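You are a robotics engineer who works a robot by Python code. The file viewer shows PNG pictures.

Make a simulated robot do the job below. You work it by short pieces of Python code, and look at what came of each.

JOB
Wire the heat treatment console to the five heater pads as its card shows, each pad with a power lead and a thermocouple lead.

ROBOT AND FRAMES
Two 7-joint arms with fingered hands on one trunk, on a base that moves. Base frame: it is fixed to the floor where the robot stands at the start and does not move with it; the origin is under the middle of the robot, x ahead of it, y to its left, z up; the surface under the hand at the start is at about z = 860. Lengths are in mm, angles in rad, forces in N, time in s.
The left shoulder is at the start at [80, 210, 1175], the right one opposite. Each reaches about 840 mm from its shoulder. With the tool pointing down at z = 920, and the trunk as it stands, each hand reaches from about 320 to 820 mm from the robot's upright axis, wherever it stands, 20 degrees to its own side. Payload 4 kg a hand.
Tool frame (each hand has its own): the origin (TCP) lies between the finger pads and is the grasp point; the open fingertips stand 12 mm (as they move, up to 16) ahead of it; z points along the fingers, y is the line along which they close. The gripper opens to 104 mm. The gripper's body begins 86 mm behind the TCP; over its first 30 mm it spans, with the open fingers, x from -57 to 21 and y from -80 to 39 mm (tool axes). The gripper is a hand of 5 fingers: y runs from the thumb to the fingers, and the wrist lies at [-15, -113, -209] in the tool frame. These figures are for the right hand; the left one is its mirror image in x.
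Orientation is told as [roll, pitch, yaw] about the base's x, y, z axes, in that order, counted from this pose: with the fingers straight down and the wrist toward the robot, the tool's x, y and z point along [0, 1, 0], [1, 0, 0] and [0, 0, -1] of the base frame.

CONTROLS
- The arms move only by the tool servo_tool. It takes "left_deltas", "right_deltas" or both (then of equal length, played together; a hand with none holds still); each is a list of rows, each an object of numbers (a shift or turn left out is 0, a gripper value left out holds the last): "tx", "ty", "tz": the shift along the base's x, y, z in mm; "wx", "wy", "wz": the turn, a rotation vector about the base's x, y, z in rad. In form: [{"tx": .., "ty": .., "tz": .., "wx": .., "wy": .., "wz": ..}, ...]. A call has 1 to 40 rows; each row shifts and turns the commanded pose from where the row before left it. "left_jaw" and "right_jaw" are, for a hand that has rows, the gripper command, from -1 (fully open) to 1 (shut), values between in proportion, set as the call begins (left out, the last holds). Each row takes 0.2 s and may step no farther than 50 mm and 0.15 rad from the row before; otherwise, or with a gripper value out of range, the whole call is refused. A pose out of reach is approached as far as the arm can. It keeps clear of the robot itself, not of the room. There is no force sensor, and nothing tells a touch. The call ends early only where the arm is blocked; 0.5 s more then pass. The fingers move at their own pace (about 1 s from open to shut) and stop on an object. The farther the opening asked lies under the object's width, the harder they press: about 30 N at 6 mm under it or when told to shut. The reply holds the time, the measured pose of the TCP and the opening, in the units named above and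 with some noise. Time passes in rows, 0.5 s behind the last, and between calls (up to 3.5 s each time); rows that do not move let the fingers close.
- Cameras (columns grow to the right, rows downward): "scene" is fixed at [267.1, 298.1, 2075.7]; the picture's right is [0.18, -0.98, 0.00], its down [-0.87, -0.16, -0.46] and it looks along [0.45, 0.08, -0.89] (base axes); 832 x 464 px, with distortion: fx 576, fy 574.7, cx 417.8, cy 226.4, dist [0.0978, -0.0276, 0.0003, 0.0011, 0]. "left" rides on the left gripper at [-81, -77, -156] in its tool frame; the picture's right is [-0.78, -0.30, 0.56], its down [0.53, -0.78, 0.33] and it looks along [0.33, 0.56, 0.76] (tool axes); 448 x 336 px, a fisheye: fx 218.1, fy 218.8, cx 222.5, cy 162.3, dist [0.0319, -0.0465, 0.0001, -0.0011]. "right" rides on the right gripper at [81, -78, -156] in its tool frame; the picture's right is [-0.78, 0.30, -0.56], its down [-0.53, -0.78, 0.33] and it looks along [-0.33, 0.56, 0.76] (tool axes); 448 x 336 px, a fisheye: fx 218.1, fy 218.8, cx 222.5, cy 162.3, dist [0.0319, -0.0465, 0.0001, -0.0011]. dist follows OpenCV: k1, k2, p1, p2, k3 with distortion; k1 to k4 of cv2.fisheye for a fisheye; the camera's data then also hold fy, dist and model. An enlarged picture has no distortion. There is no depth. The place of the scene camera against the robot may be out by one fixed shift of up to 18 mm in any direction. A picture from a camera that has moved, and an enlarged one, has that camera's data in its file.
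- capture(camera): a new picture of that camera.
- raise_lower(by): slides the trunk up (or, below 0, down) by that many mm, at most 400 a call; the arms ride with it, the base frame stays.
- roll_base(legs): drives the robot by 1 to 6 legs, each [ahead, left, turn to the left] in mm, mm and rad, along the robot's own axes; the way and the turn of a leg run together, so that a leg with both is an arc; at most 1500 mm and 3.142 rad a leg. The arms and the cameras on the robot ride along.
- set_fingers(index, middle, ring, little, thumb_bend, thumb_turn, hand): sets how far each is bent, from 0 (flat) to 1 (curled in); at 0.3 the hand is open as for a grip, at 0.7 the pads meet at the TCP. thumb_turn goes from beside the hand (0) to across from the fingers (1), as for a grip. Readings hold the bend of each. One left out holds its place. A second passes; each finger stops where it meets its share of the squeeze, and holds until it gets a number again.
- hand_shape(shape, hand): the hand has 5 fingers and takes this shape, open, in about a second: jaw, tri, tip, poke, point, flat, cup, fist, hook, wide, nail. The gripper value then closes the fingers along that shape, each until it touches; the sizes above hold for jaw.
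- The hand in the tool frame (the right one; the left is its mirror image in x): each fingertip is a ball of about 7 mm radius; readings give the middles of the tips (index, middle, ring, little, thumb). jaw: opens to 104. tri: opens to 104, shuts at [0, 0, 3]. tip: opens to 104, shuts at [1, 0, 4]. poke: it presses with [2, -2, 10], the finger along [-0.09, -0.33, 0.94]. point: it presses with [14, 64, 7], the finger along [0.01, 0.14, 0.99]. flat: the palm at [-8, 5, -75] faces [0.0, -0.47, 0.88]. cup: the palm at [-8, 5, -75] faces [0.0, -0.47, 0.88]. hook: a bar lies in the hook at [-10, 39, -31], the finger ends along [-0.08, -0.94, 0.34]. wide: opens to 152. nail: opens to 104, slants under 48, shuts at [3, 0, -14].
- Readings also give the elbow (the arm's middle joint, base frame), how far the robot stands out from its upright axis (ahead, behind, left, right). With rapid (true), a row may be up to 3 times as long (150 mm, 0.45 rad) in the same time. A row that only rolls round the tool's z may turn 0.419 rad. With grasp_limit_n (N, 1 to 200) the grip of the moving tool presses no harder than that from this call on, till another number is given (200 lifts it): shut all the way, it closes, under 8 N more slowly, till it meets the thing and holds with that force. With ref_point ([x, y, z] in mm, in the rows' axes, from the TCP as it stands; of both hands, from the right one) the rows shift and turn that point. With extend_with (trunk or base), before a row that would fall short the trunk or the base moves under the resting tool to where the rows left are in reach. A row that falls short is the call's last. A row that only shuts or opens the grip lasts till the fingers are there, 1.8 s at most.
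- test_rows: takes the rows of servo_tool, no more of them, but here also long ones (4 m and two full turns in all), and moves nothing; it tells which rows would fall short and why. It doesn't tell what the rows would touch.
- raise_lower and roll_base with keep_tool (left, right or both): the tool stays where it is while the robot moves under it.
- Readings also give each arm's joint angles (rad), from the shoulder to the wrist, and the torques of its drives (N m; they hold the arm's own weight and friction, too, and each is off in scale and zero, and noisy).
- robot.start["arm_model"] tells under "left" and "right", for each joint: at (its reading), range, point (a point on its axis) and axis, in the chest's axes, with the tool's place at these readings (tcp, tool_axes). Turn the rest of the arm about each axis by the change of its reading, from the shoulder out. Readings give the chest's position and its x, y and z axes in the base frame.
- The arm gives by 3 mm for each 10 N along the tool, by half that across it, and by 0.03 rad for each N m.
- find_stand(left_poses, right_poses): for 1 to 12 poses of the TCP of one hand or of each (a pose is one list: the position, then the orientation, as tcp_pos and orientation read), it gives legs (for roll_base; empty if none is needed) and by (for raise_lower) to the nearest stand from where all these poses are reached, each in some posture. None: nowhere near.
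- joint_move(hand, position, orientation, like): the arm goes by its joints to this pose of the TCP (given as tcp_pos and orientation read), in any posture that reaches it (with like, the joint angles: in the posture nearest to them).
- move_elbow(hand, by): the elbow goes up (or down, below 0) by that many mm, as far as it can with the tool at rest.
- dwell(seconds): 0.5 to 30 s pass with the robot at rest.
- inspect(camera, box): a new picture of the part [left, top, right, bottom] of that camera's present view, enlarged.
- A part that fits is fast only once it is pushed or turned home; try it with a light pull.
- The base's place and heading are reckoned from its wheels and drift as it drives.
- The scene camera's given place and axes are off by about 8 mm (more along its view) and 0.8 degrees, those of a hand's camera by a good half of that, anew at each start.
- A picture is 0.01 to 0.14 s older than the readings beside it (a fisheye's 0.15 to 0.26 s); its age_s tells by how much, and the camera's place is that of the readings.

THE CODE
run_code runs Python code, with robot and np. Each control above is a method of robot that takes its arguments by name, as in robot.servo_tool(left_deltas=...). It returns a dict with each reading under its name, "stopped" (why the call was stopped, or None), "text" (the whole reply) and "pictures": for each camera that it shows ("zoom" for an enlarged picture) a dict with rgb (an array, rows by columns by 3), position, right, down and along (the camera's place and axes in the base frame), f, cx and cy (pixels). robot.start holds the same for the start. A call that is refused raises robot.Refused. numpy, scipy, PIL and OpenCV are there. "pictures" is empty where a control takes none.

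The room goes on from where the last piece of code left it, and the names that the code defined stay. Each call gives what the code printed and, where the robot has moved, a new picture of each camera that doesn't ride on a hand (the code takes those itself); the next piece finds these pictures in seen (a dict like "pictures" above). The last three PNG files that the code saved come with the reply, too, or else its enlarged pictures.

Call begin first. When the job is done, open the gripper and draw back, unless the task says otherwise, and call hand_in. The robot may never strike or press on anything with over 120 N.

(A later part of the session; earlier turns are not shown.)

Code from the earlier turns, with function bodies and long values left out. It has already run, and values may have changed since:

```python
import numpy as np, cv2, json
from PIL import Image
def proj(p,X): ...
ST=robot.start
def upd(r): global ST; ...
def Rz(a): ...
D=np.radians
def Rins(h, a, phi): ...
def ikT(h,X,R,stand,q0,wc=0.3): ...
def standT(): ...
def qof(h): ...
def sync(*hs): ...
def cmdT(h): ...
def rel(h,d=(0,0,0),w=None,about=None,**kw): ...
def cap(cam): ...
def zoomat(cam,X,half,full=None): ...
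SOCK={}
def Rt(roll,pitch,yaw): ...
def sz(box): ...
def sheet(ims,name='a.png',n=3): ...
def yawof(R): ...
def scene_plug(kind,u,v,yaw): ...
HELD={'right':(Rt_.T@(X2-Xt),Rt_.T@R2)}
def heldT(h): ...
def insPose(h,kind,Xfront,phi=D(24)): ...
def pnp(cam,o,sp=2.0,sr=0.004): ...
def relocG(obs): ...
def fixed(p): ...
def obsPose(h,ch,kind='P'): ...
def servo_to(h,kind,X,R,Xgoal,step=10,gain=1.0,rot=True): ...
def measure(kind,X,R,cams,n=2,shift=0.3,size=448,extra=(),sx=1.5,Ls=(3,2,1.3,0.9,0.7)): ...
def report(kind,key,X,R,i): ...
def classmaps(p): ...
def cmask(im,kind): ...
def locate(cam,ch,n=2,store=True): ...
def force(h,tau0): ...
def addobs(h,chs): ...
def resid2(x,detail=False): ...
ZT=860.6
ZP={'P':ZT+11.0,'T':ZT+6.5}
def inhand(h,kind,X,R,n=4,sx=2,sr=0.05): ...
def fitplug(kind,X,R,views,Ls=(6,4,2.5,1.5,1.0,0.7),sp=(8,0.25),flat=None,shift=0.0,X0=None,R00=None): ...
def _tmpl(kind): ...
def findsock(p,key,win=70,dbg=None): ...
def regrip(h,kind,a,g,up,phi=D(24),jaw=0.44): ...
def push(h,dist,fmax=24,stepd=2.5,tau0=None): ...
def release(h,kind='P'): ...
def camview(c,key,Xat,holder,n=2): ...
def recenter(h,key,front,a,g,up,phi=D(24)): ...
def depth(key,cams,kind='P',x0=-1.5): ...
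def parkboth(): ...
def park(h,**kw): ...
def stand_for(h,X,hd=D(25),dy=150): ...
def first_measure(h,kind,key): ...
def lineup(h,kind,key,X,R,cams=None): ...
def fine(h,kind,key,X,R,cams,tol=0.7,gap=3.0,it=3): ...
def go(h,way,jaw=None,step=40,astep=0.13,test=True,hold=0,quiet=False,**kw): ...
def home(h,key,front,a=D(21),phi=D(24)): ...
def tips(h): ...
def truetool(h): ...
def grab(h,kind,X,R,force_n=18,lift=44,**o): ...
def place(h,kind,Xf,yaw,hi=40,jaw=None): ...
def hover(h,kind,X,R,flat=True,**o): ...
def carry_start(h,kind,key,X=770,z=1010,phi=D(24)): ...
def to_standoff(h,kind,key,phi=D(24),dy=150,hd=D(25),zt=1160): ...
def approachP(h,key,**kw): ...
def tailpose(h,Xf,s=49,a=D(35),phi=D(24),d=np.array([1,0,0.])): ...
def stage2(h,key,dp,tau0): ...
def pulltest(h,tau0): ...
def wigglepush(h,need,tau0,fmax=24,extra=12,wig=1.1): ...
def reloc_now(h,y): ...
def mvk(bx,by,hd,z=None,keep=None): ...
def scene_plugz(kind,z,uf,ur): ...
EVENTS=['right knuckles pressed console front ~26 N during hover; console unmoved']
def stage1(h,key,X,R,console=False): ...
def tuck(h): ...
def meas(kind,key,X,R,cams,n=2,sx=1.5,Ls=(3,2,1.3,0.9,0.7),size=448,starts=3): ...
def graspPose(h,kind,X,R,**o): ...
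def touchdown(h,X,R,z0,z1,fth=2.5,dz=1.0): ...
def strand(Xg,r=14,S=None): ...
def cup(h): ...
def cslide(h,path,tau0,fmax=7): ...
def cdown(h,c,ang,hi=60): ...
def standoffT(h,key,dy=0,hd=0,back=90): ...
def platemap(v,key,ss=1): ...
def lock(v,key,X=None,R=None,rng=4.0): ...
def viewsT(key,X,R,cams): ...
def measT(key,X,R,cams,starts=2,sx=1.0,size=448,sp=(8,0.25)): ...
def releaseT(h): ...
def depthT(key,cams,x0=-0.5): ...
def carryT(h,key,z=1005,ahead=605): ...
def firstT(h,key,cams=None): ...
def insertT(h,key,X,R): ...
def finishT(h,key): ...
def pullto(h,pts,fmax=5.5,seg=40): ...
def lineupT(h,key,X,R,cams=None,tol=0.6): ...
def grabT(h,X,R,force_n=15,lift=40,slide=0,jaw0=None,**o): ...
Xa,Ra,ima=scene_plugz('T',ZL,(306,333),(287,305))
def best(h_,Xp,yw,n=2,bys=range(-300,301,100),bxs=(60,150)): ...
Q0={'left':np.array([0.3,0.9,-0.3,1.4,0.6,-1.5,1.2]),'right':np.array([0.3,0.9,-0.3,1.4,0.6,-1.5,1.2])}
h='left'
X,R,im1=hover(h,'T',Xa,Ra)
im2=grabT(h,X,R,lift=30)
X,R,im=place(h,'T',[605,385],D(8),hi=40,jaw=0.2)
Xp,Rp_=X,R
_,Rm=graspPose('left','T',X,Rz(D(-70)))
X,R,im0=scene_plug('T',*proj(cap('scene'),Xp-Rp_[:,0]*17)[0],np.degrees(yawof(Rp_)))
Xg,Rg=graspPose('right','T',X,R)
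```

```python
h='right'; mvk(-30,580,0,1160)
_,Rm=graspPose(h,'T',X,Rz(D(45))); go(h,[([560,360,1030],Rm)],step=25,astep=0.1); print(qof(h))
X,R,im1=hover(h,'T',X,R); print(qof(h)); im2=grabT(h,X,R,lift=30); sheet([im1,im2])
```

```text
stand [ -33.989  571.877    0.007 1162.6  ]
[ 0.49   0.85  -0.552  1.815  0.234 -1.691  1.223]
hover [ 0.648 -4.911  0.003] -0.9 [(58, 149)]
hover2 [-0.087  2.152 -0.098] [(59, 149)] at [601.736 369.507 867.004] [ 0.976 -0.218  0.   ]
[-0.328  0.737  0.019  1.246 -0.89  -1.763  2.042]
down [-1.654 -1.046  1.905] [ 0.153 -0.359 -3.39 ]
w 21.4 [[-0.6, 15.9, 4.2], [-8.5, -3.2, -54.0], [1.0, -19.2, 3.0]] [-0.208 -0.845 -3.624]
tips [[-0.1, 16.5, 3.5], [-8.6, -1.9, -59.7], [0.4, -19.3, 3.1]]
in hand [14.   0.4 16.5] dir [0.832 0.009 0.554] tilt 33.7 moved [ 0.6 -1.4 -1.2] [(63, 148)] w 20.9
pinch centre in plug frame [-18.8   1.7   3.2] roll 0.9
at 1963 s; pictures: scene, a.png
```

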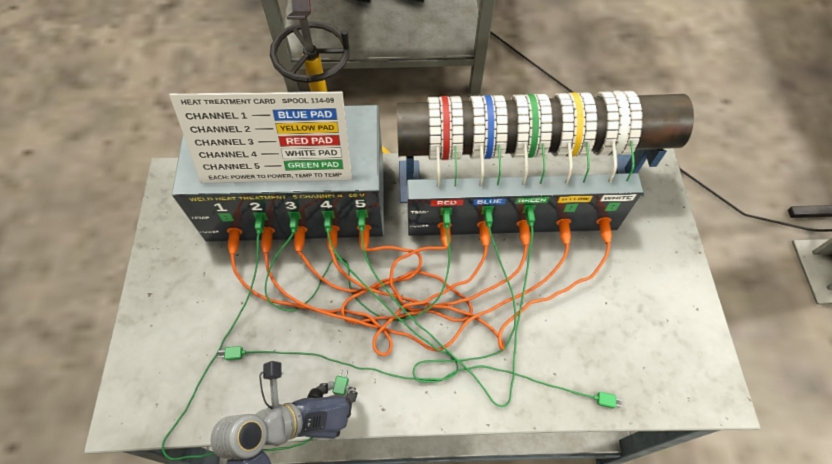

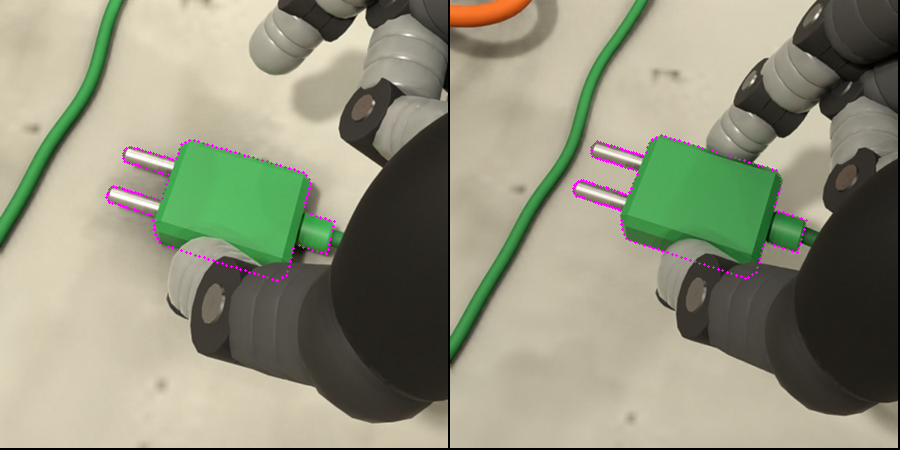

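```python
key=('yellow','T')
Xc,_=cmdT(h); go(h,[([560,370,1050],None)],step=20)
Xi,Ri=insPose(h,'T',SOCK[key]); go(h,[([560,380,1080],Ri)],step=20,astep=0.1); print(qof(h))
mvk(-40,400,0,1160,keep='right'); print(qof(h)); a=cap('scene')['rgb']
mvk(-30,130,0,1160); im=inhand(h,'T',*heldT(h),n=3); sheet([a,im],n=2)
```

```text
[-0.354  1.855  1.751  1.51  -1.056 -1.855  1.11 ]
stand [ -34.68   524.223    0.015 1161.9  ]
[-0.517  1.869  1.752  1.574 -1.033 -1.766  1.164]
stand [ -29.105  118.606   -0.002 1162.   ]
in hand [15.8  1.  14.3] dir [ 0.898 -0.001  0.441] tilt 26.1 moved [ 0.3 -2.8 -0.6] [(69, 150)] w 20.9
at 1975 s; pictures: scene, a.png
```

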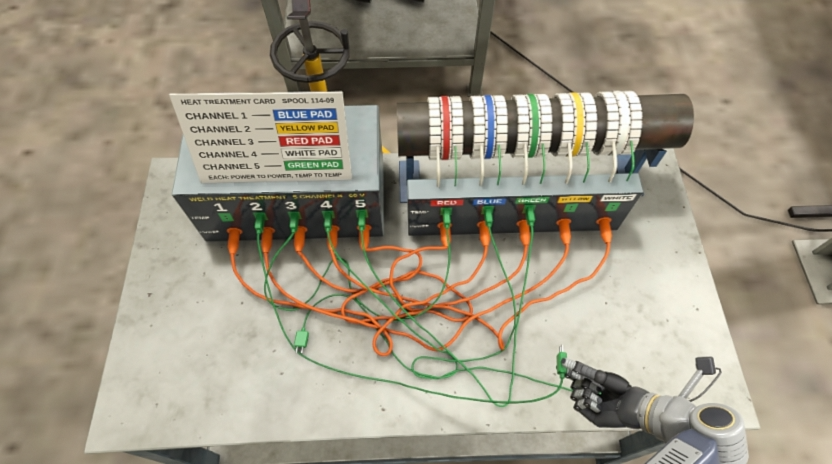

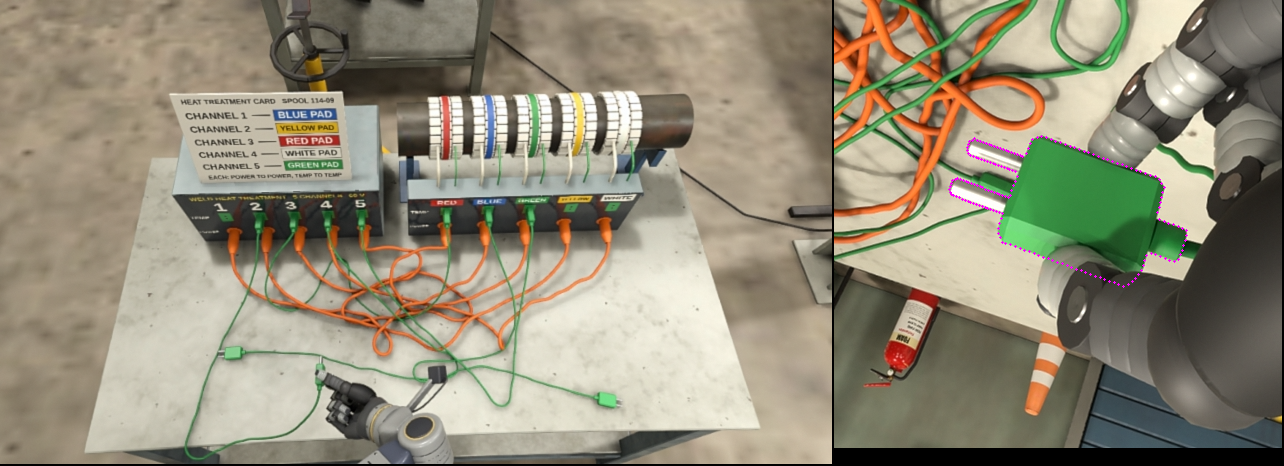

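```python
print(cmdT(h)[0],qof(h))
ZS=sz([240,225,470,390]); Image.fromarray(ZS['rgb']).save('a.png'); Z2=sz([275,315,335,365]); Image.fromarray(Z2['rgb']).save('b.png'); Z3=sz([380,320,640,420]); Image.fromarray(Z3['rgb']).save('c.png')
```

```text
[ 565.034  -29.536 1079.5  ] [-0.517  1.869  1.752  1.574 -1.033 -1.766  1.164]
at 1976 s; pictures: a.png, b.png, c.png
```

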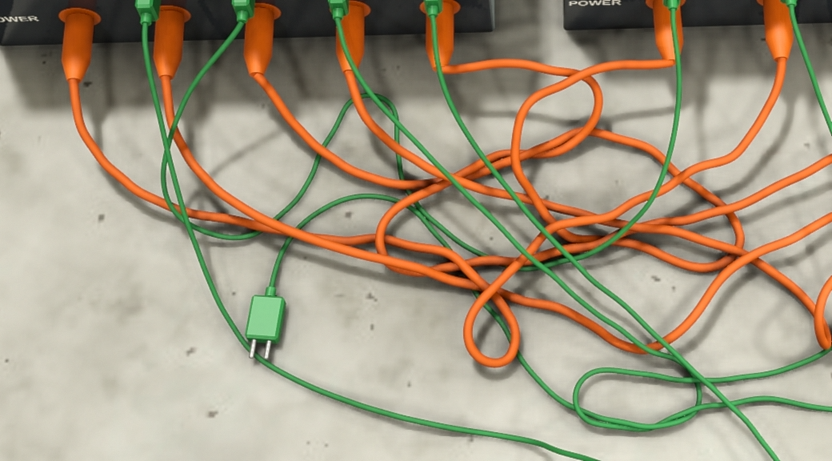

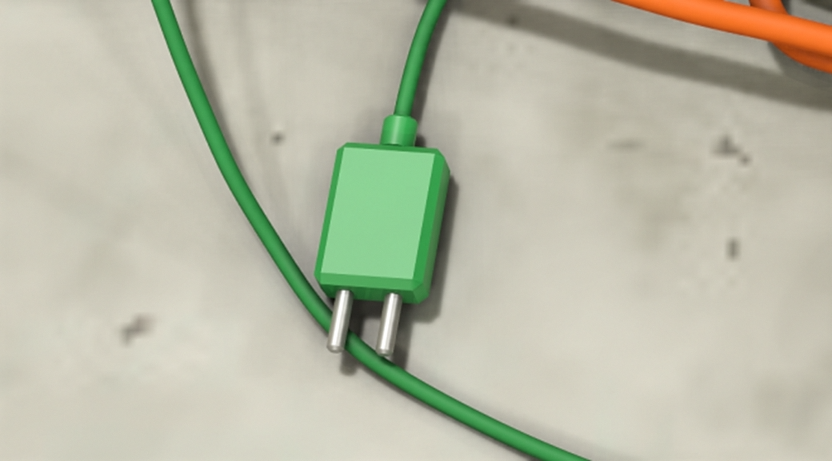

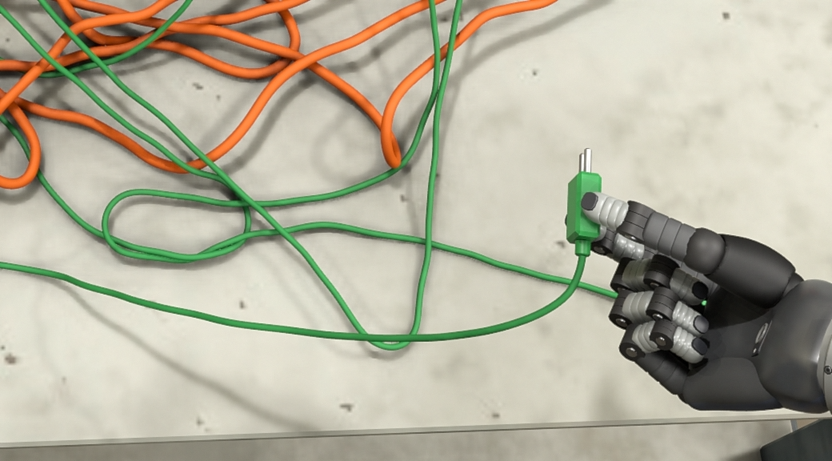

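```python
EVENTS.append('a cord swept the loose c4 thermocouple plug about 13 cm across the table')
a=cap('left'); b=cap('right')
ims=[]
for p in (a,b):
    im=cv2.resize(p['rgb'],None,fx=2,fy=2)
    for x in range(-900,301,200):
        for y in range(-200,1101,200):
            v=np.array([x,y,0.])-p['position']
            if v@p['along']>0.25*np.linalg.norm(v):
                u=proj(p,[x,y,0.])[0]*2; cv2.circle(im,(int(u[0]),int(u[1])),3,(255,0,0) if x<-300 else (0,0,255),-1)
    ims.append(im)
sheet(ims,n=2); print(ST.keys()); print({k:v for k,v in ST.items() if 'stand' in k or 'trunk' in k or 'out' in k})
```

```text
dict_keys(['stopped', 'text', 'clock', 'left_tcp_pos', 'left_orientation', 'left_gripper_width', 'left_shape', 'left_bend', 'left_fingertips', 'left_joint angles', 'left_joint torques', 'left_elbow', 'right_tcp_pos', 'right_orientation', 'right_gripper_width', 'right_shape', 'right_bend', 'right_fingertips', 'right_joint angles', 'right_joint torques', 'right_elbow', 'trunk travel left (down, up)', 'robot x, y, heading', 'stands out', 'chest position', 'chest axes', 'pictures'])
{'trunk travel left (down, up)': [-538.0, 302.0], 'stands out': [607.0, 270.0, 555.0, 366.0]}
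at 1976 s; pictures: a.png
```

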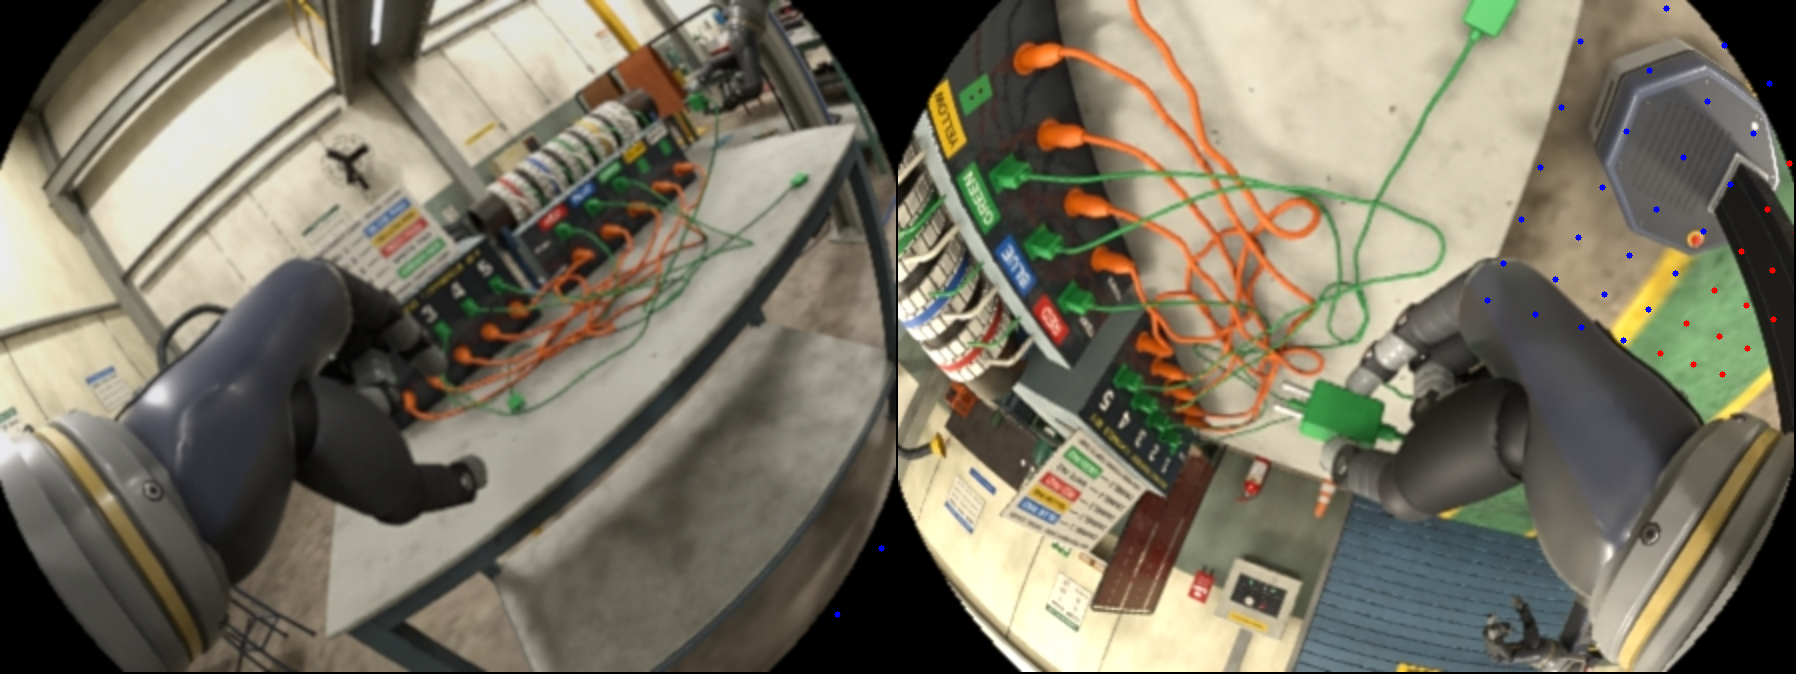

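```python
print(ST['right_elbow']); upd(robot.move_elbow(hand='right',by=-220)); sync(); print(qof(h),ST['right_elbow'],cmdT(h)[0])
mvk(-200,420,0); a=sz([180,225,470,420])
mvk(-300,640,0); b=sz([180,225,470,420]); print(cmdT(h)[0]); sheet([a['rgb'],b['rgb']],n=1)
```

```text
[258.5, 101.8, 1253.9]
[-0.52   1.539  1.417  1.574 -0.627 -2.012  1.398] [266.6, 110.3, 1149.3] [ 563.437  -30.706 1078.6  ]
stand [-193.077  419.298   -0.007 1162.2  ]
stand [-298.547  638.289   -0.01  1161.5  ]
[ 290.761  485.734 1079.3  ]
at 1984 s; pictures: scene, a.png
```

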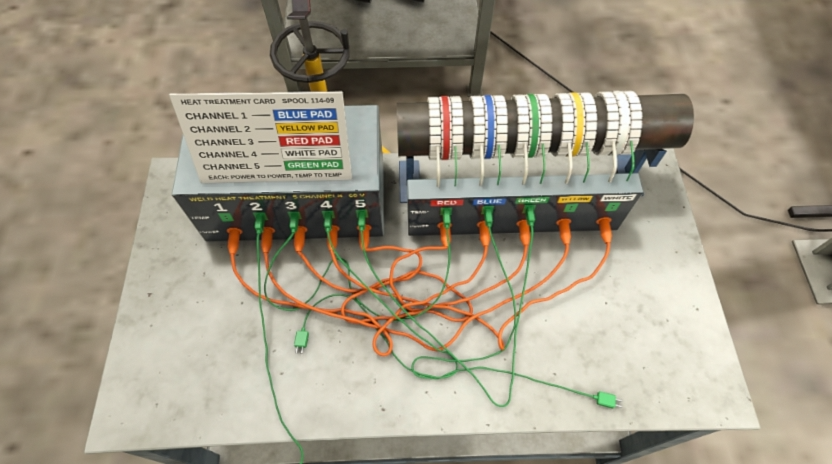

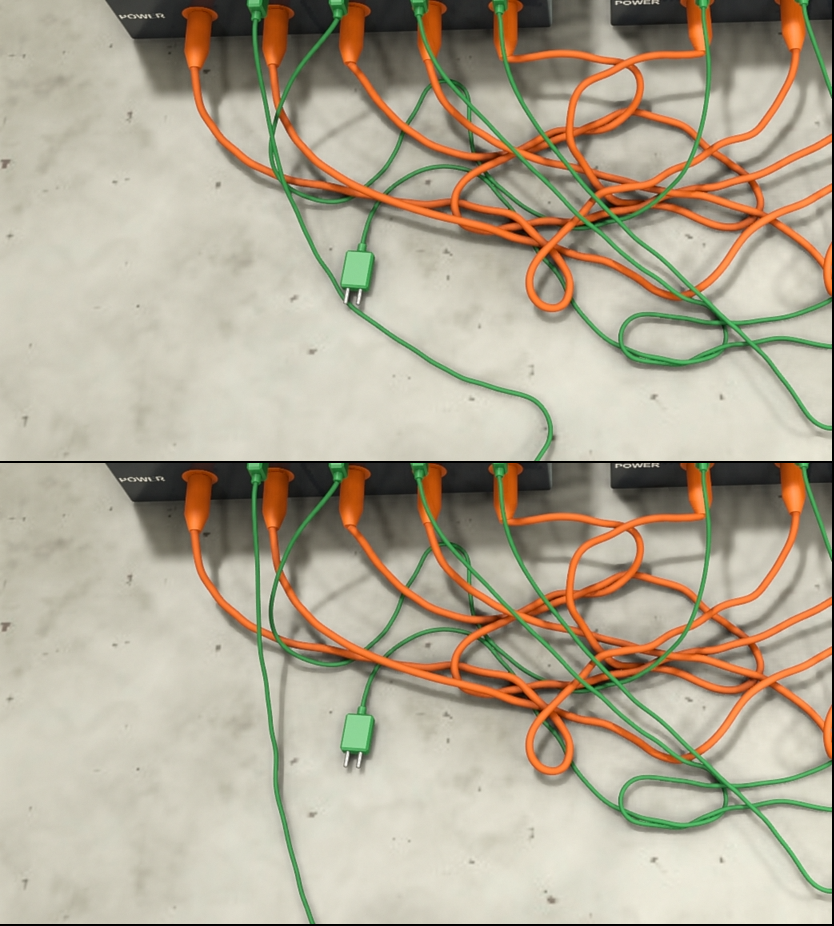

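```python
tau0=np.array(ST[h+'_joint torques'])
mvk(*standT()[:3],1400); print(cmdT(h)[0],force(h,tau0),np.linalg.norm(cmdT(h)[0]-[20,0,0]-[890,548,975]))
a=sz([180,225,470,420]); p=cap('left'); z=zoomat('left',[650,520,950],330,p); sheet([a['rgb'],z['rgb'] if z else p['rgb']],n=2)
```

```text
stand [-298.547  638.289   -0.01  1399.1  ]
[ 290.426  486.19  1318.   ] [-1.913 -0.193  1.103] 710.8733216917218
at 1988 s; pictures: scene, a.png
```

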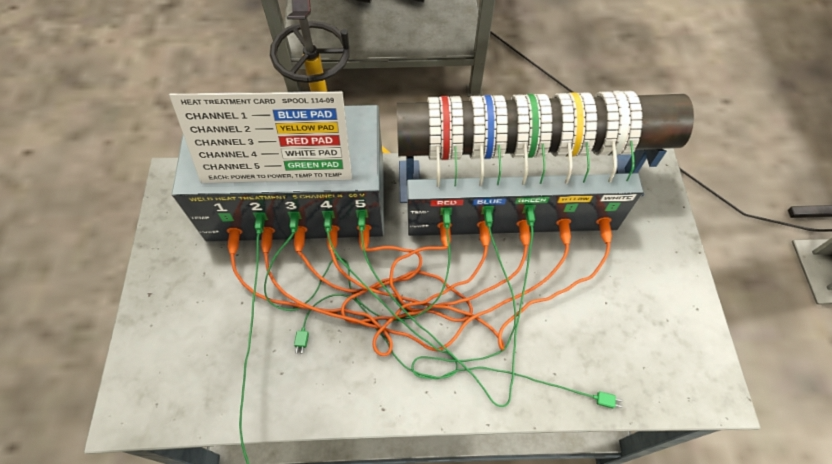

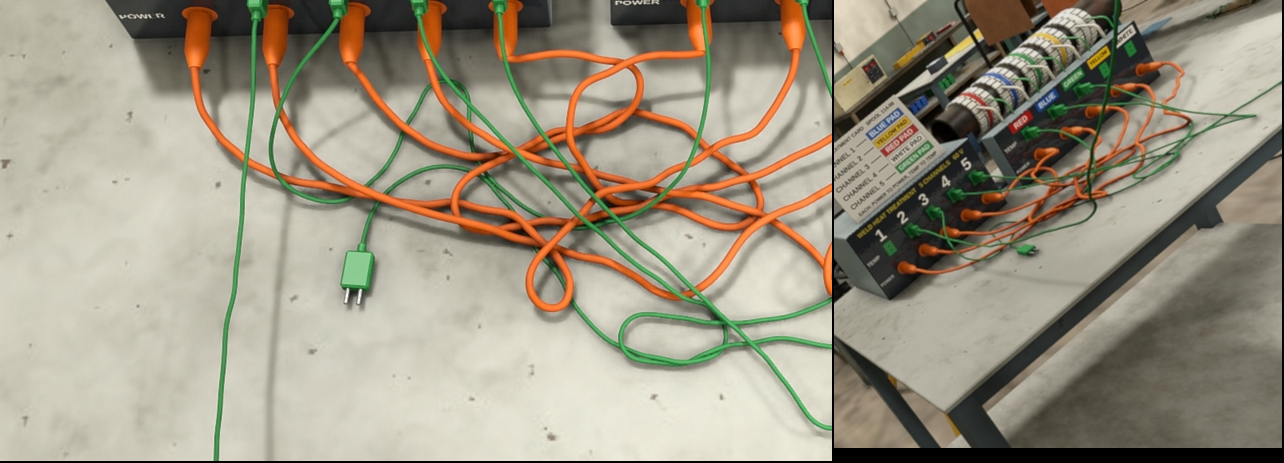

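```python
ims=[]
for bx,by in ((-200,335),(-50,150),(100,70)):
    mvk(bx,by,0); print(cmdT(h)[0],force(h,tau0),np.linalg.norm(cmdT(h)[0]-[20,0,0]-[890,548,975]).round(0)); ims.append(sz([220,215,600,420])['rgb'])
mvk(*standT()[:3],1160); im=inhand(h,'T',*heldT(h),n=4); sheet(ims+[im],n=2)
```

```text
stand [-202.092  343.991    0.005 1399.6  ]
[ 391.865  195.978 1317.5  ] [-1.936  0.127  1.206] 714.0
stand [ -48.82   146.851   -0.003 1399.5  ]
[ 542.623    2.869 1318.3  ] [-0.744  0.461  0.805] 742.0
stand [  98.03    69.802    0.001 1398.6  ]
[ 691.192  -73.534 1317.3  ] [-1.614  0.093  1.368] 743.0
stand [  98.03    69.802    0.001 1161.6  ]
in hand [18.7  1.2  9.2] dir [0.995 0.012 0.102] tilt 5.8 moved [-0.5 -5.9  0. ] [(89, 145)] w 22.0
at 2004 s; pictures: scene, a.png
```

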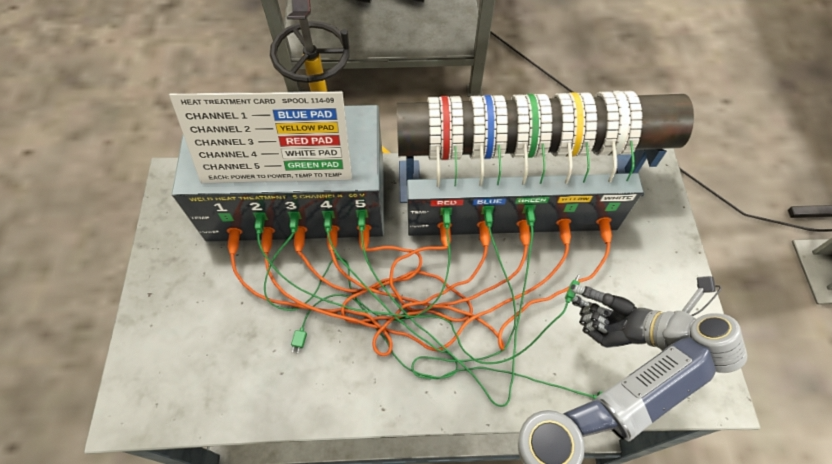

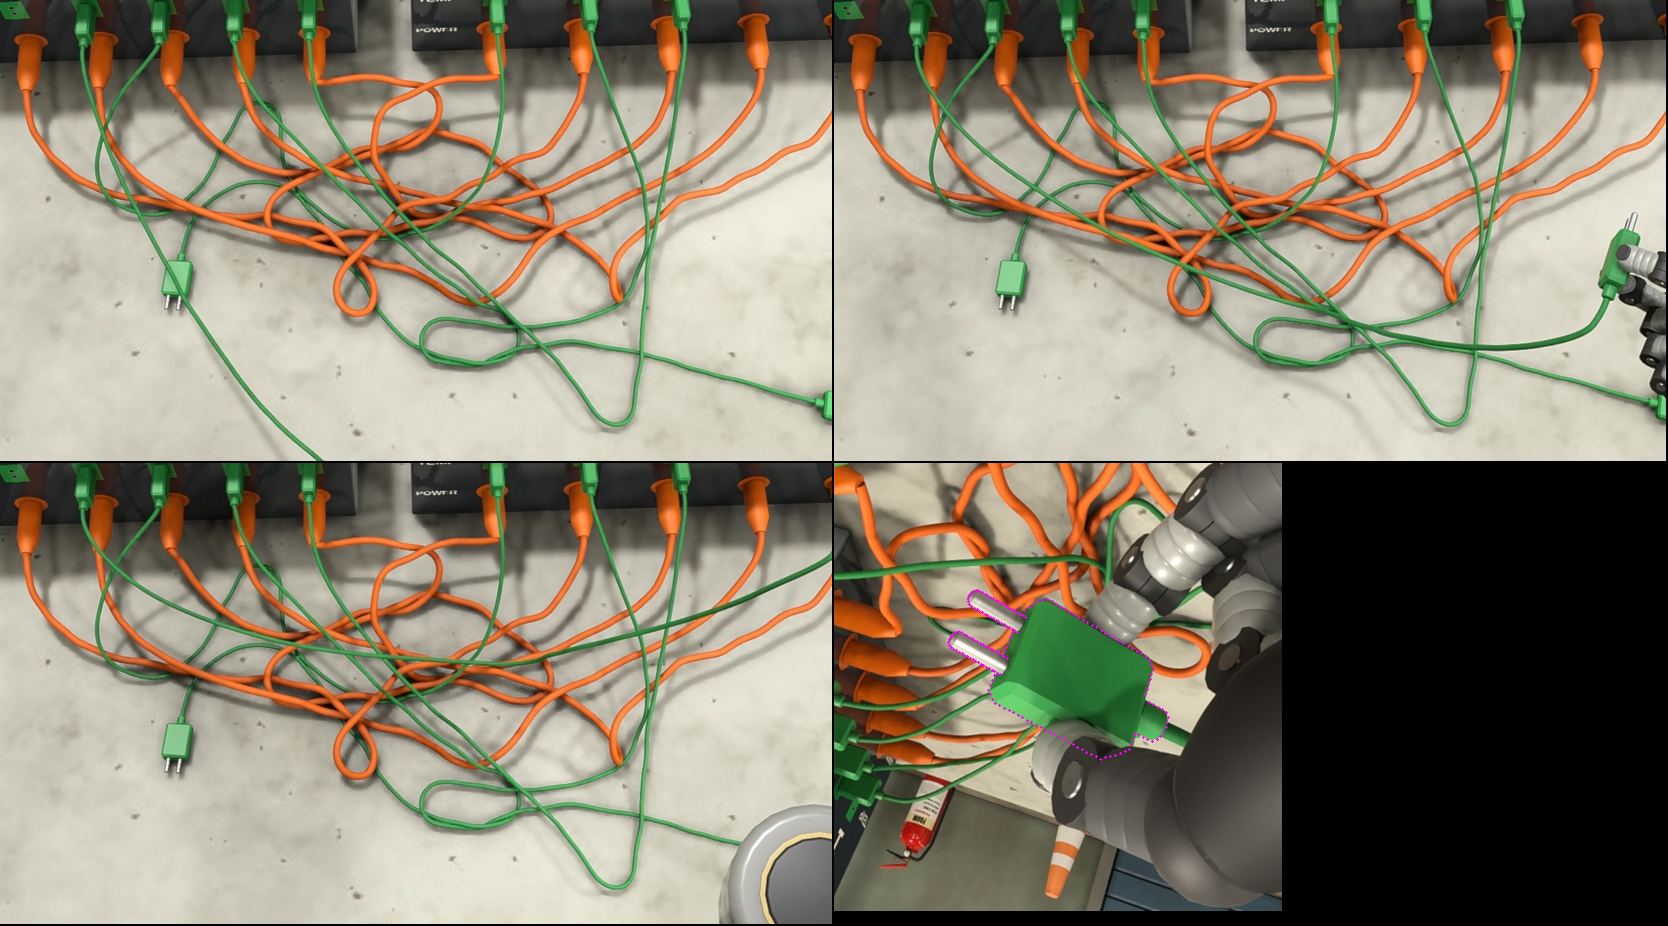

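```python
Rg=Rz(D(10))@Rins(h,D(39),0)
go(h,[([690,-110,1000],Rz(D(15))@Rins(h,D(25),D(45))),([690,-110,930],Rg)],step=20,astep=0.1); print(qof(h))
im0=inhand(h,'T',*heldT(h),n=4)
go(h,[([690,-110,ZT+30],Rg)],step=12,grasp_limit_n=8); tau0=np.array(ST[h+'_joint torques'])
for z in (24,19,15,12.5,11):
    go(h,[([690,-110,ZT+z],Rg)],step=3,test=False); F=force(h,tau0); print(z,F)
    if F[2]<-4: break
Xe=np.array([690,-110,ZP['T']])+Rz(D(10))[:,0]*20
im=inhand(h,'T',Xe,Rz(D(10)),n=8,sr=0.12); tp=np.array(tips(h)); print('pinch',(HELD[h][1].T@((tp[0]+tp[2])/2-HELD[h][0])).round(1)); sheet([im0,im])
```

```text
[-1.087  0.916  1.194  1.669 -1.229 -1.086  1.323]
in hand [19.2  0.2  8. ] dir [ 0.996 -0.009  0.086] tilt 4.9 moved [-0.6  0.9  1.3] [(62, 144)] w 20.6
24 [ 1.397  0.245 -1.428]
19 [ 0.244 -0.643  0.482]
15 [ 2.518 -1.088 -1.824]
12.5 [ 3.483 -1.781 -0.498]
11 [ 3.361 -1.639 -1.46 ]
in hand [15.  -0.  16.9] dir [0.828 0.015 0.56 ] tilt 34.1 moved [2.3 0.4 0.9] [(59, 148)] w 16.2
pinch [-19.3   0.2   2.5]
at 2013 s; pictures: scene, a.png
```

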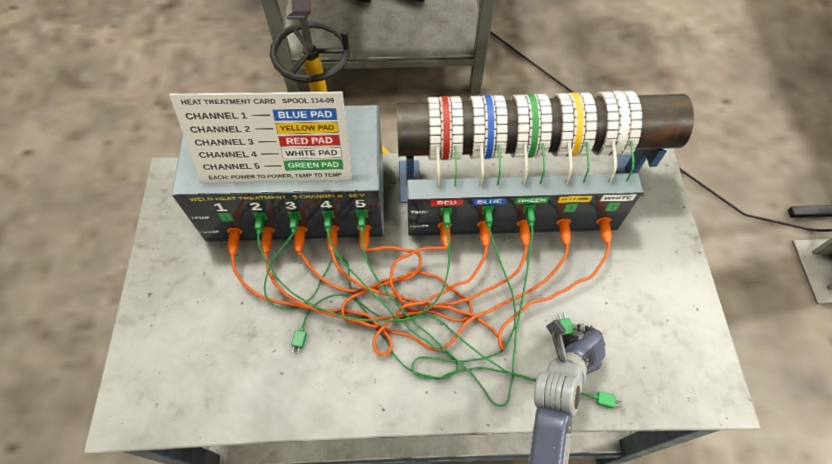

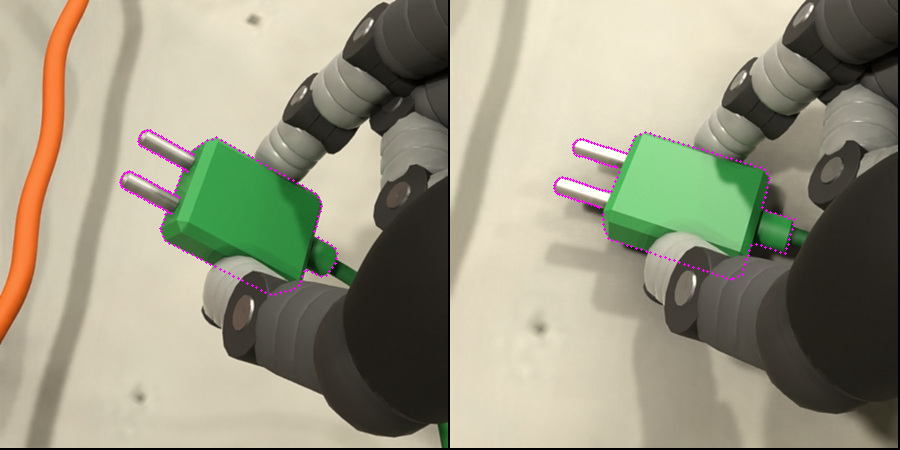

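```python
rel(h,(0,0,-1.2),step=2,test=False); rel(h,hold=2,grasp_limit_n=24,test=False)
rel(h,(0,0,45),step=12); inhand(h,'T',*heldT(h),n=3); t0=ST['clock']
Xi,Ri=insPose(h,'T',SOCK[key]); go(h,[([700,-90,1000],None),([720,-70,1010],Ri)],step=30,astep=0.13); print(qof(h))
inhand(h,'T',*heldT(h),n=3); print(ST['clock']-t0)
mvk(160,-100,0,1160,keep='right'); print(cmdT(h)[0],qof(h)); inhand(h,'T',*heldT(h),n=3); print(ST['clock']-t0)
standoffT(h,key); X,R,ims0=firstT(h,key); print(ST['clock']-t0); sheet(ims0)
```

```text
in hand [14.9 -0.6 17.7] dir [ 0.814 -0.027  0.581] tilt 35.5 moved [ 0.3  0.6 -0.7] [(53, 147)] w 15.2
[-0.506  1.602  1.695  1.464 -0.784 -1.745  1.262]
in hand [15.3  0.2 17.3] dir [0.816 0.011 0.578] tilt 35.3 moved [ 0.1 -0.6 -0.8] [(59, 146)] w 16.2
3.6000000000001364
stand [ 160.059  -99.668    0.001 1159.3  ]
[ 718.312  -72.871 1011.7  ] [-1.077  1.648  1.726  1.738 -0.74  -1.489  1.422]
in hand [15.   0.1 17.4] dir [0.812 0.003 0.583] tilt 35.7 moved [-0.1  0.3  0.1] [(60, 146)] w 16.2
9.0
q [-0.717  1.552  1.738  1.326 -0.684 -1.442  1.429]
reloc [-0.022 -4.763 -2.219] [2, 4] cost 1.0
in hand [14.1  0.2 17.5] dir [ 0.813 -0.023  0.582] tilt 35.6 moved [-0.7  0.5 -0.1] [(75, 147)] w 15.2
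tip-socket [-70.34  16.42  12.83] front [-84.34  16.21  12.5 ] yaw/pitch [0.9 1.3] roll -0.0 [(75, 148), (81, 135), (61, 107)] sd [0.18 0.22 0.22] sh 0.39
   sig [('right', 0.25), ('left', 0.5), ('scene', 0.25)]
pinch in plug frame [-20.4   0.6   3. ]
14.400000000000091
at 2030 s; pictures: scene, a.png
```

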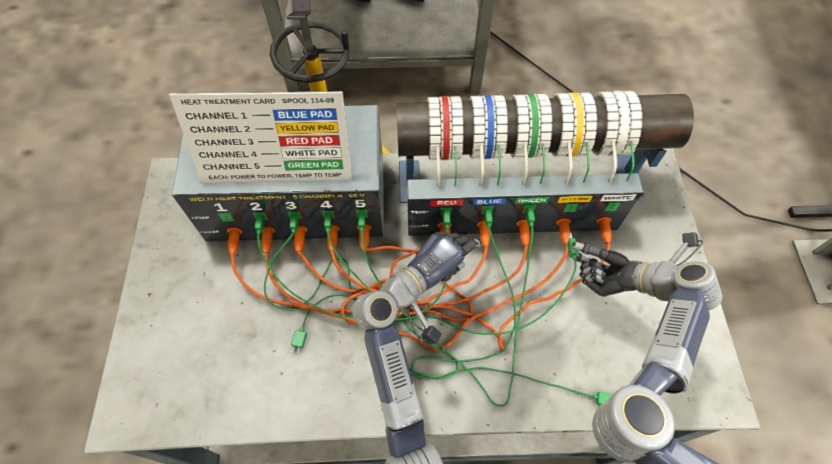

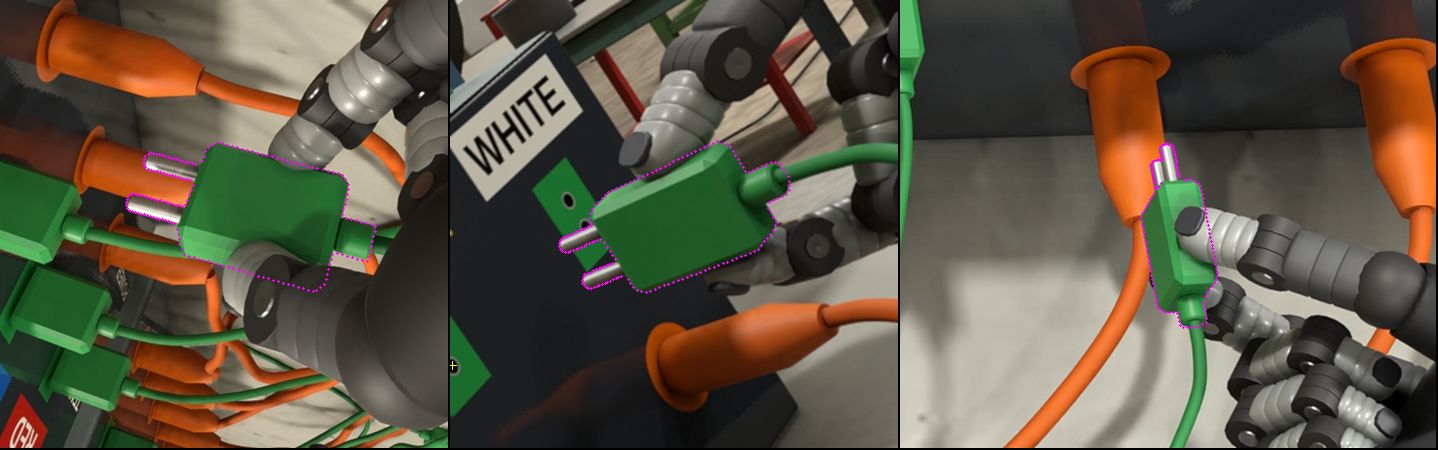

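```python
X,R,ims=lineupT(h,key,X,R); sheet(ims); print(qof(h))
```

```text
tip-socket [-29.87  -0.5    1.72] front [-43.87  -0.68   1.63] yaw/pitch [0.7 0.4] roll -0.4 [(77, 147), (83, 125), (85, 104)] sd [0.18 0.21 0.21] sh 0.23
   sig [('right', 0.25), ('left', 0.5), ('scene', 0.25)]
F [-0.941 -0.338  2.317]
camera at full depth X 892 z 1061
tip-socket [-4.68  1.13  1.36] front [-18.68   1.05   1.35] yaw/pitch [0.3 0.1] roll -0.3 [(61, 146), (43, 120), (51, 104)] sd [0.12 0.14 0.12] sh 0.39
   lock [('right', 0.15, ([1.5, -1.5], 0.09)), ('left', 0.15, ([0.9, 0.9], 0.07)), ('scene', 0.15, ([-0.7, 0.4], 0.09))] sh [[-0.4, 0.3], [0.1, 0.2], [0.2, 0.3]]
F [-2.64  -0.846  3.305]
tip-socket [-4.86  0.63  0.23] front [-18.86   0.59   0.24] yaw/pitch [ 0.2 -0. ] roll -0.2 [(63, 147), (46, 120), (60, 104)] sd [0.11 0.14 0.12] sh 0.09
   lock [('right', 0.15, ([0.0, -1.0], 0.09)), ('left', 0.15, ([0.4, 1.2], 0.07)), ('scene', 0.15, ([-0.7, 0.4], 0.09))] sh [[0.0, 0.0], [-0.0, 0.0], [0.1, -0.0]]
tip-socket [-3.38 -1.14 -1.1 ] front [-17.38  -1.12  -0.95] yaw/pitch [-0.1 -0.6] roll -0.7 [(58, 146), (43, 120), (58, 105)] sd [0.12 0.14 0.13] sh 0.05
   lock [('right', 0.15, ([0.3, -0.2], 0.09)), ('left', 0.15, ([0.1, 0.9], 0.07)), ('scene', 0.15, ([-1.0, 0.4], 0.09))] sh [[0.0, 0.0], [-0.0, -0.0], [0.1, -0.0]]
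tip-socket [-3.31  0.32  0.08] front [-17.31   0.33   0.23] yaw/pitch [-0.  -0.6] roll -0.6 [(61, 146), (43, 120), (57, 105)] sd [0.12 0.14 0.13] sh 0.06
   lock [('right', 0.15, ([0.1, -0.7], 0.1)), ('left', 0.15, ([0.1, 1.3], 0.06)), ('scene', 0.15, ([-0.7, 0.4], 0.09))] sh [[-0.0, -0.0], [0.0, -0.1], [-0.0, -0.0]]
[-0.508  1.538  1.754  0.967 -0.754 -1.311  1.553]
at 2035 s; pictures: scene, a.png
```

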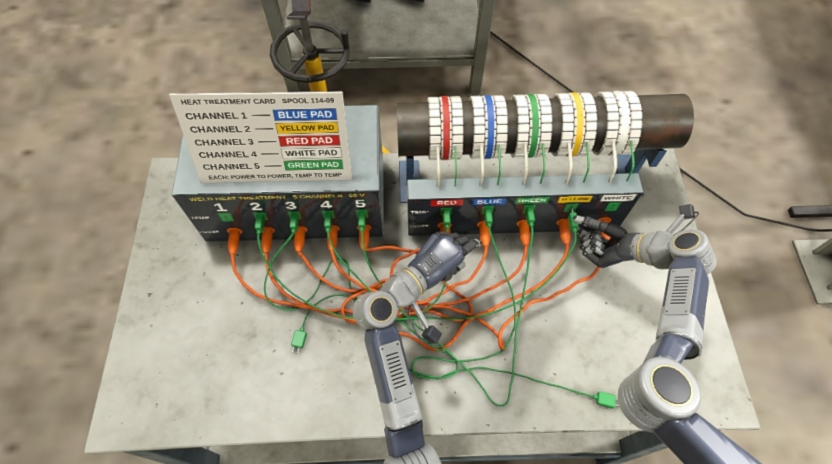

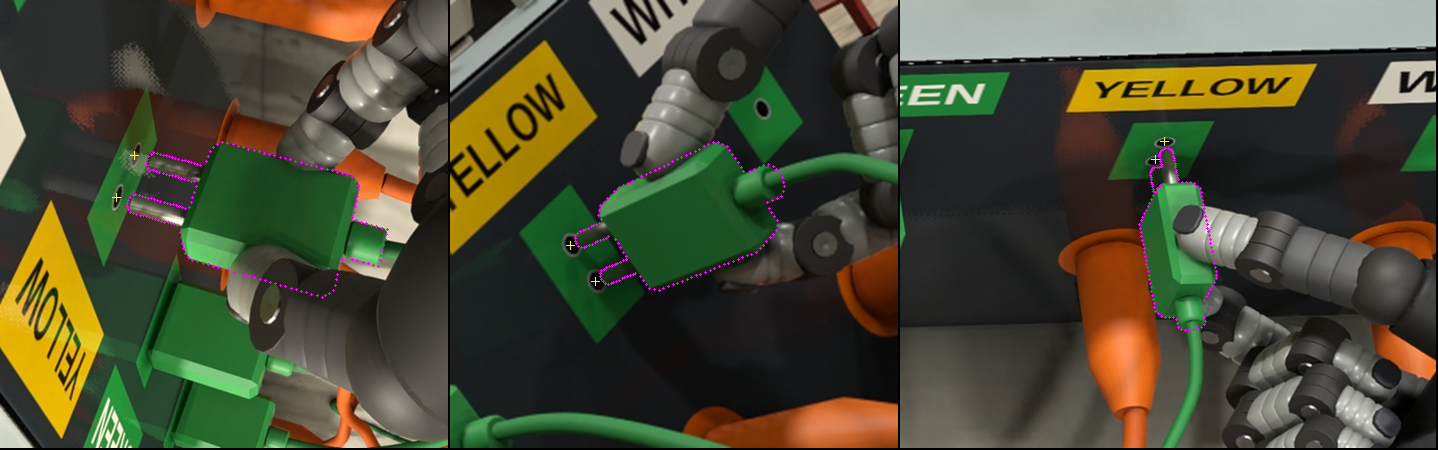

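```python
dp,ims=insertT(h,key,X,R); ims2=finishT(h,key); sheet(ims+ims2,'b.png')
```

```text
push 2.0:1.6/2N 4.0:3.3/-1N 6.0:4.1/1N 8.0:5.8/1N 9.3:6.1/1N F [ 0.9 -1.8  3.9] w 15.2
tip-socket [ 4.34 -0.09  0.04] front [-9.65 -0.64 -0.08] yaw/pitch [2.2 0.5] roll -0.3 [(40, 145), (32, 123), (51, 105)] sd [0.13 0.15 0.15] sh 0.09
   lock [('right', 0.15, ([-0.8, -0.8], 0.11)), ('left', 0.15, ([-0.6, 1.7], 0.06)), ('scene', 0.15, ([-1.0, -0.2], 0.07))] sh [[0.0, -0.0], [0.0, -0.1], [-0.0, -0.1]]
push 2.0:4.5/1N 4.0:4.9/5N 6.0:6.4/6N 8.0:7.6/8N F [ 8.4 -0.8  1.2] w 13.4
tip-socket [8.74 0.01 0.05] front [-5.25 -0.37 -0.1 ] yaw/pitch [1.5 0.6] roll -0.4 [(35, 121), (51, 104)] sd [0.2  0.19 0.23] sh 0.03
   lock [('left', 0.15, ([-0.3, 0.7], 0.07)), ('scene', 0.15, ([-0.1, -0.5], 0.08))] sh [[0.0, -0.0], [-0.0, -0.0]]
push 1.5:0.4/10N 3.0:3.0/5N 4.5:3.6/10N 6.0:4.3/13N 7.5:4.6/16N 9.0:4.9/15N 10.5:6.1/15N 11.3:7.0/16N F [16.5 -0.3  0.7] w 13.6
[[-0.2, 15.6, 3.9], [-7.5, -2.6, -58.1], [-3.2, -14.3, 2.2]]
tip-socket [14.14 -0.2  -0.5 ] front [ 0.14 -0.17 -0.41] yaw/pitch [-0.1 -0.4] roll -0.2 [(31, 118), (38, 104)] sd [0.21 0.23 0.36] sh 0.03
   lock [('left', 0.15, ([-0.3, 0.8], 0.07)), ('scene', 0.15, ([0.0, -0.8], 0.09))] sh [[-0.0, -0.0], [-0.0, 0.0]]
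pull 5.0/6N 9.1/-3N 10.3/-3N
tip-socket [13.54  0.13 -0.1 ] front [-0.45  0.13  0.22] yaw/pitch [-0.  -1.3] roll -0.8 [(60, 136), (41, 117), (48, 102)] sd [0.13 0.15 0.14] sh 0.05
   lock [('right', 0.15, ([-0.9, -0.7], 0.12)), ('left', 0.15, ([-0.6, 0.6], 0.05)), ('scene', 0.15, ([-0.2, -0.8], 0.07))] sh [[-0.0, 0.0], [-0.0, 0.0], [0.0, 0.0]]
at 2056 s; pictures: scene, b.png
```

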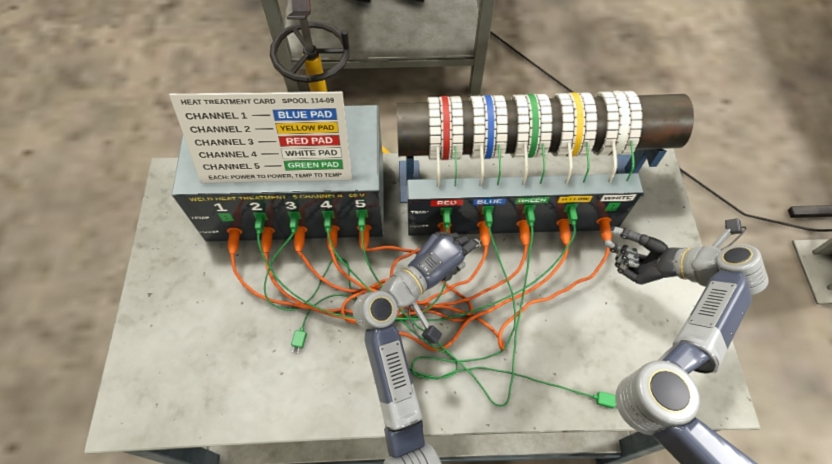

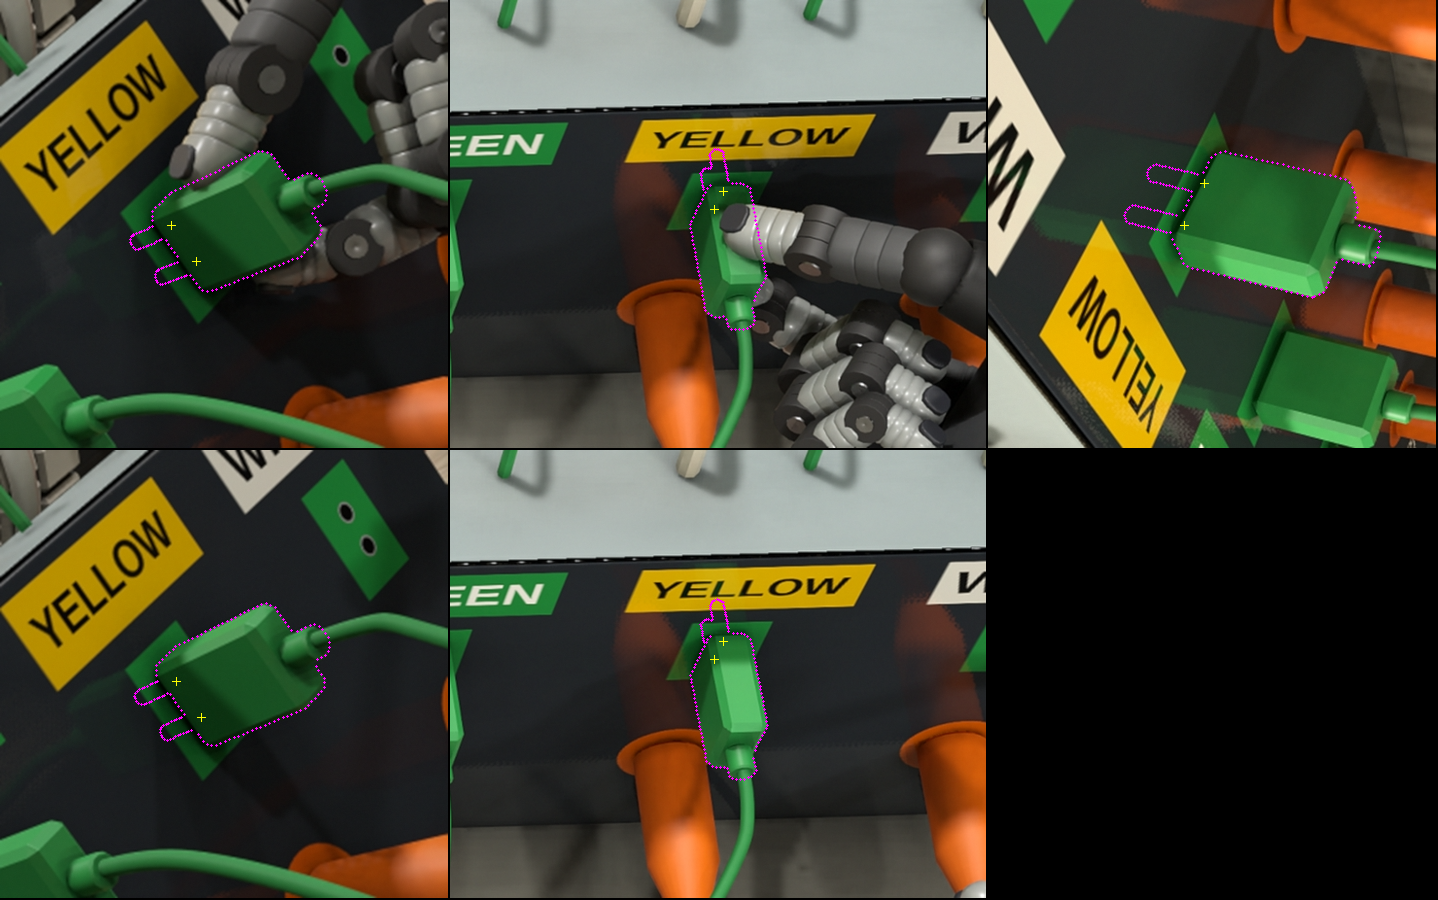

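```python
tuck('left'); go('right',[([760,-190,1050],None)]); upd(robot.move_elbow(hand='right',by=-250)); sync(); print(qof('right'))
tuck('right'); print(qof('right'))
ZS=sz([240,230,470,390]); Image.fromarray(ZS['rgb']).save('a.png'); ZR=sz([390,290,640,425]); Image.fromarray(ZR['rgb']).save('b.png'); Z3=sz([400,335,500,390]); Image.fromarray(Z3['rgb']).save('c.png')
```

```text
[-0.595  1.21   1.121  1.632 -0.251 -2.016  1.817]
Traceback (most recent call last):
  File "code209", line 2, in <module>
    tuck('right'); print(qof('right'))
    ~~~~^^^^^^^^^
  File "code104", line 4, in tuck
    go(h,[(bodyT([300,s*400,-60]),Rz(standT()[2])@Rt(0,-0.7,-s*0.4))])
    ~~^^^^^^^^^^^^^^^^^^^^^^^^^^^^^^^^^^^^^^^^^^^^^^^^^^^^^^^^^^^^^^^^
  File "code61", line 11, in go
    if 'would fall short' in t: raise RuntimeError(t[:400])
                                ^^^^^^^^^^^^^^^^^^^^^^^^^^^
RuntimeError: right hand would fall short: row 16, 17, 18, 19, 20, 21, 22, 23 (row 16: the arm would meet the robot's body; short by 12.0 mm and 0.087 rad; another posture of the arm reaches the last pose; with extend_with the robot looks for a place from which the rows are in reach)
right fingertips at the last pose, as now bent (base frame): [[531.0, -421.0, 1111.0], [489.0, -457.0, 1131.0], [491.0, -475.0, 1
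at 2062 s; pictures: scene
```

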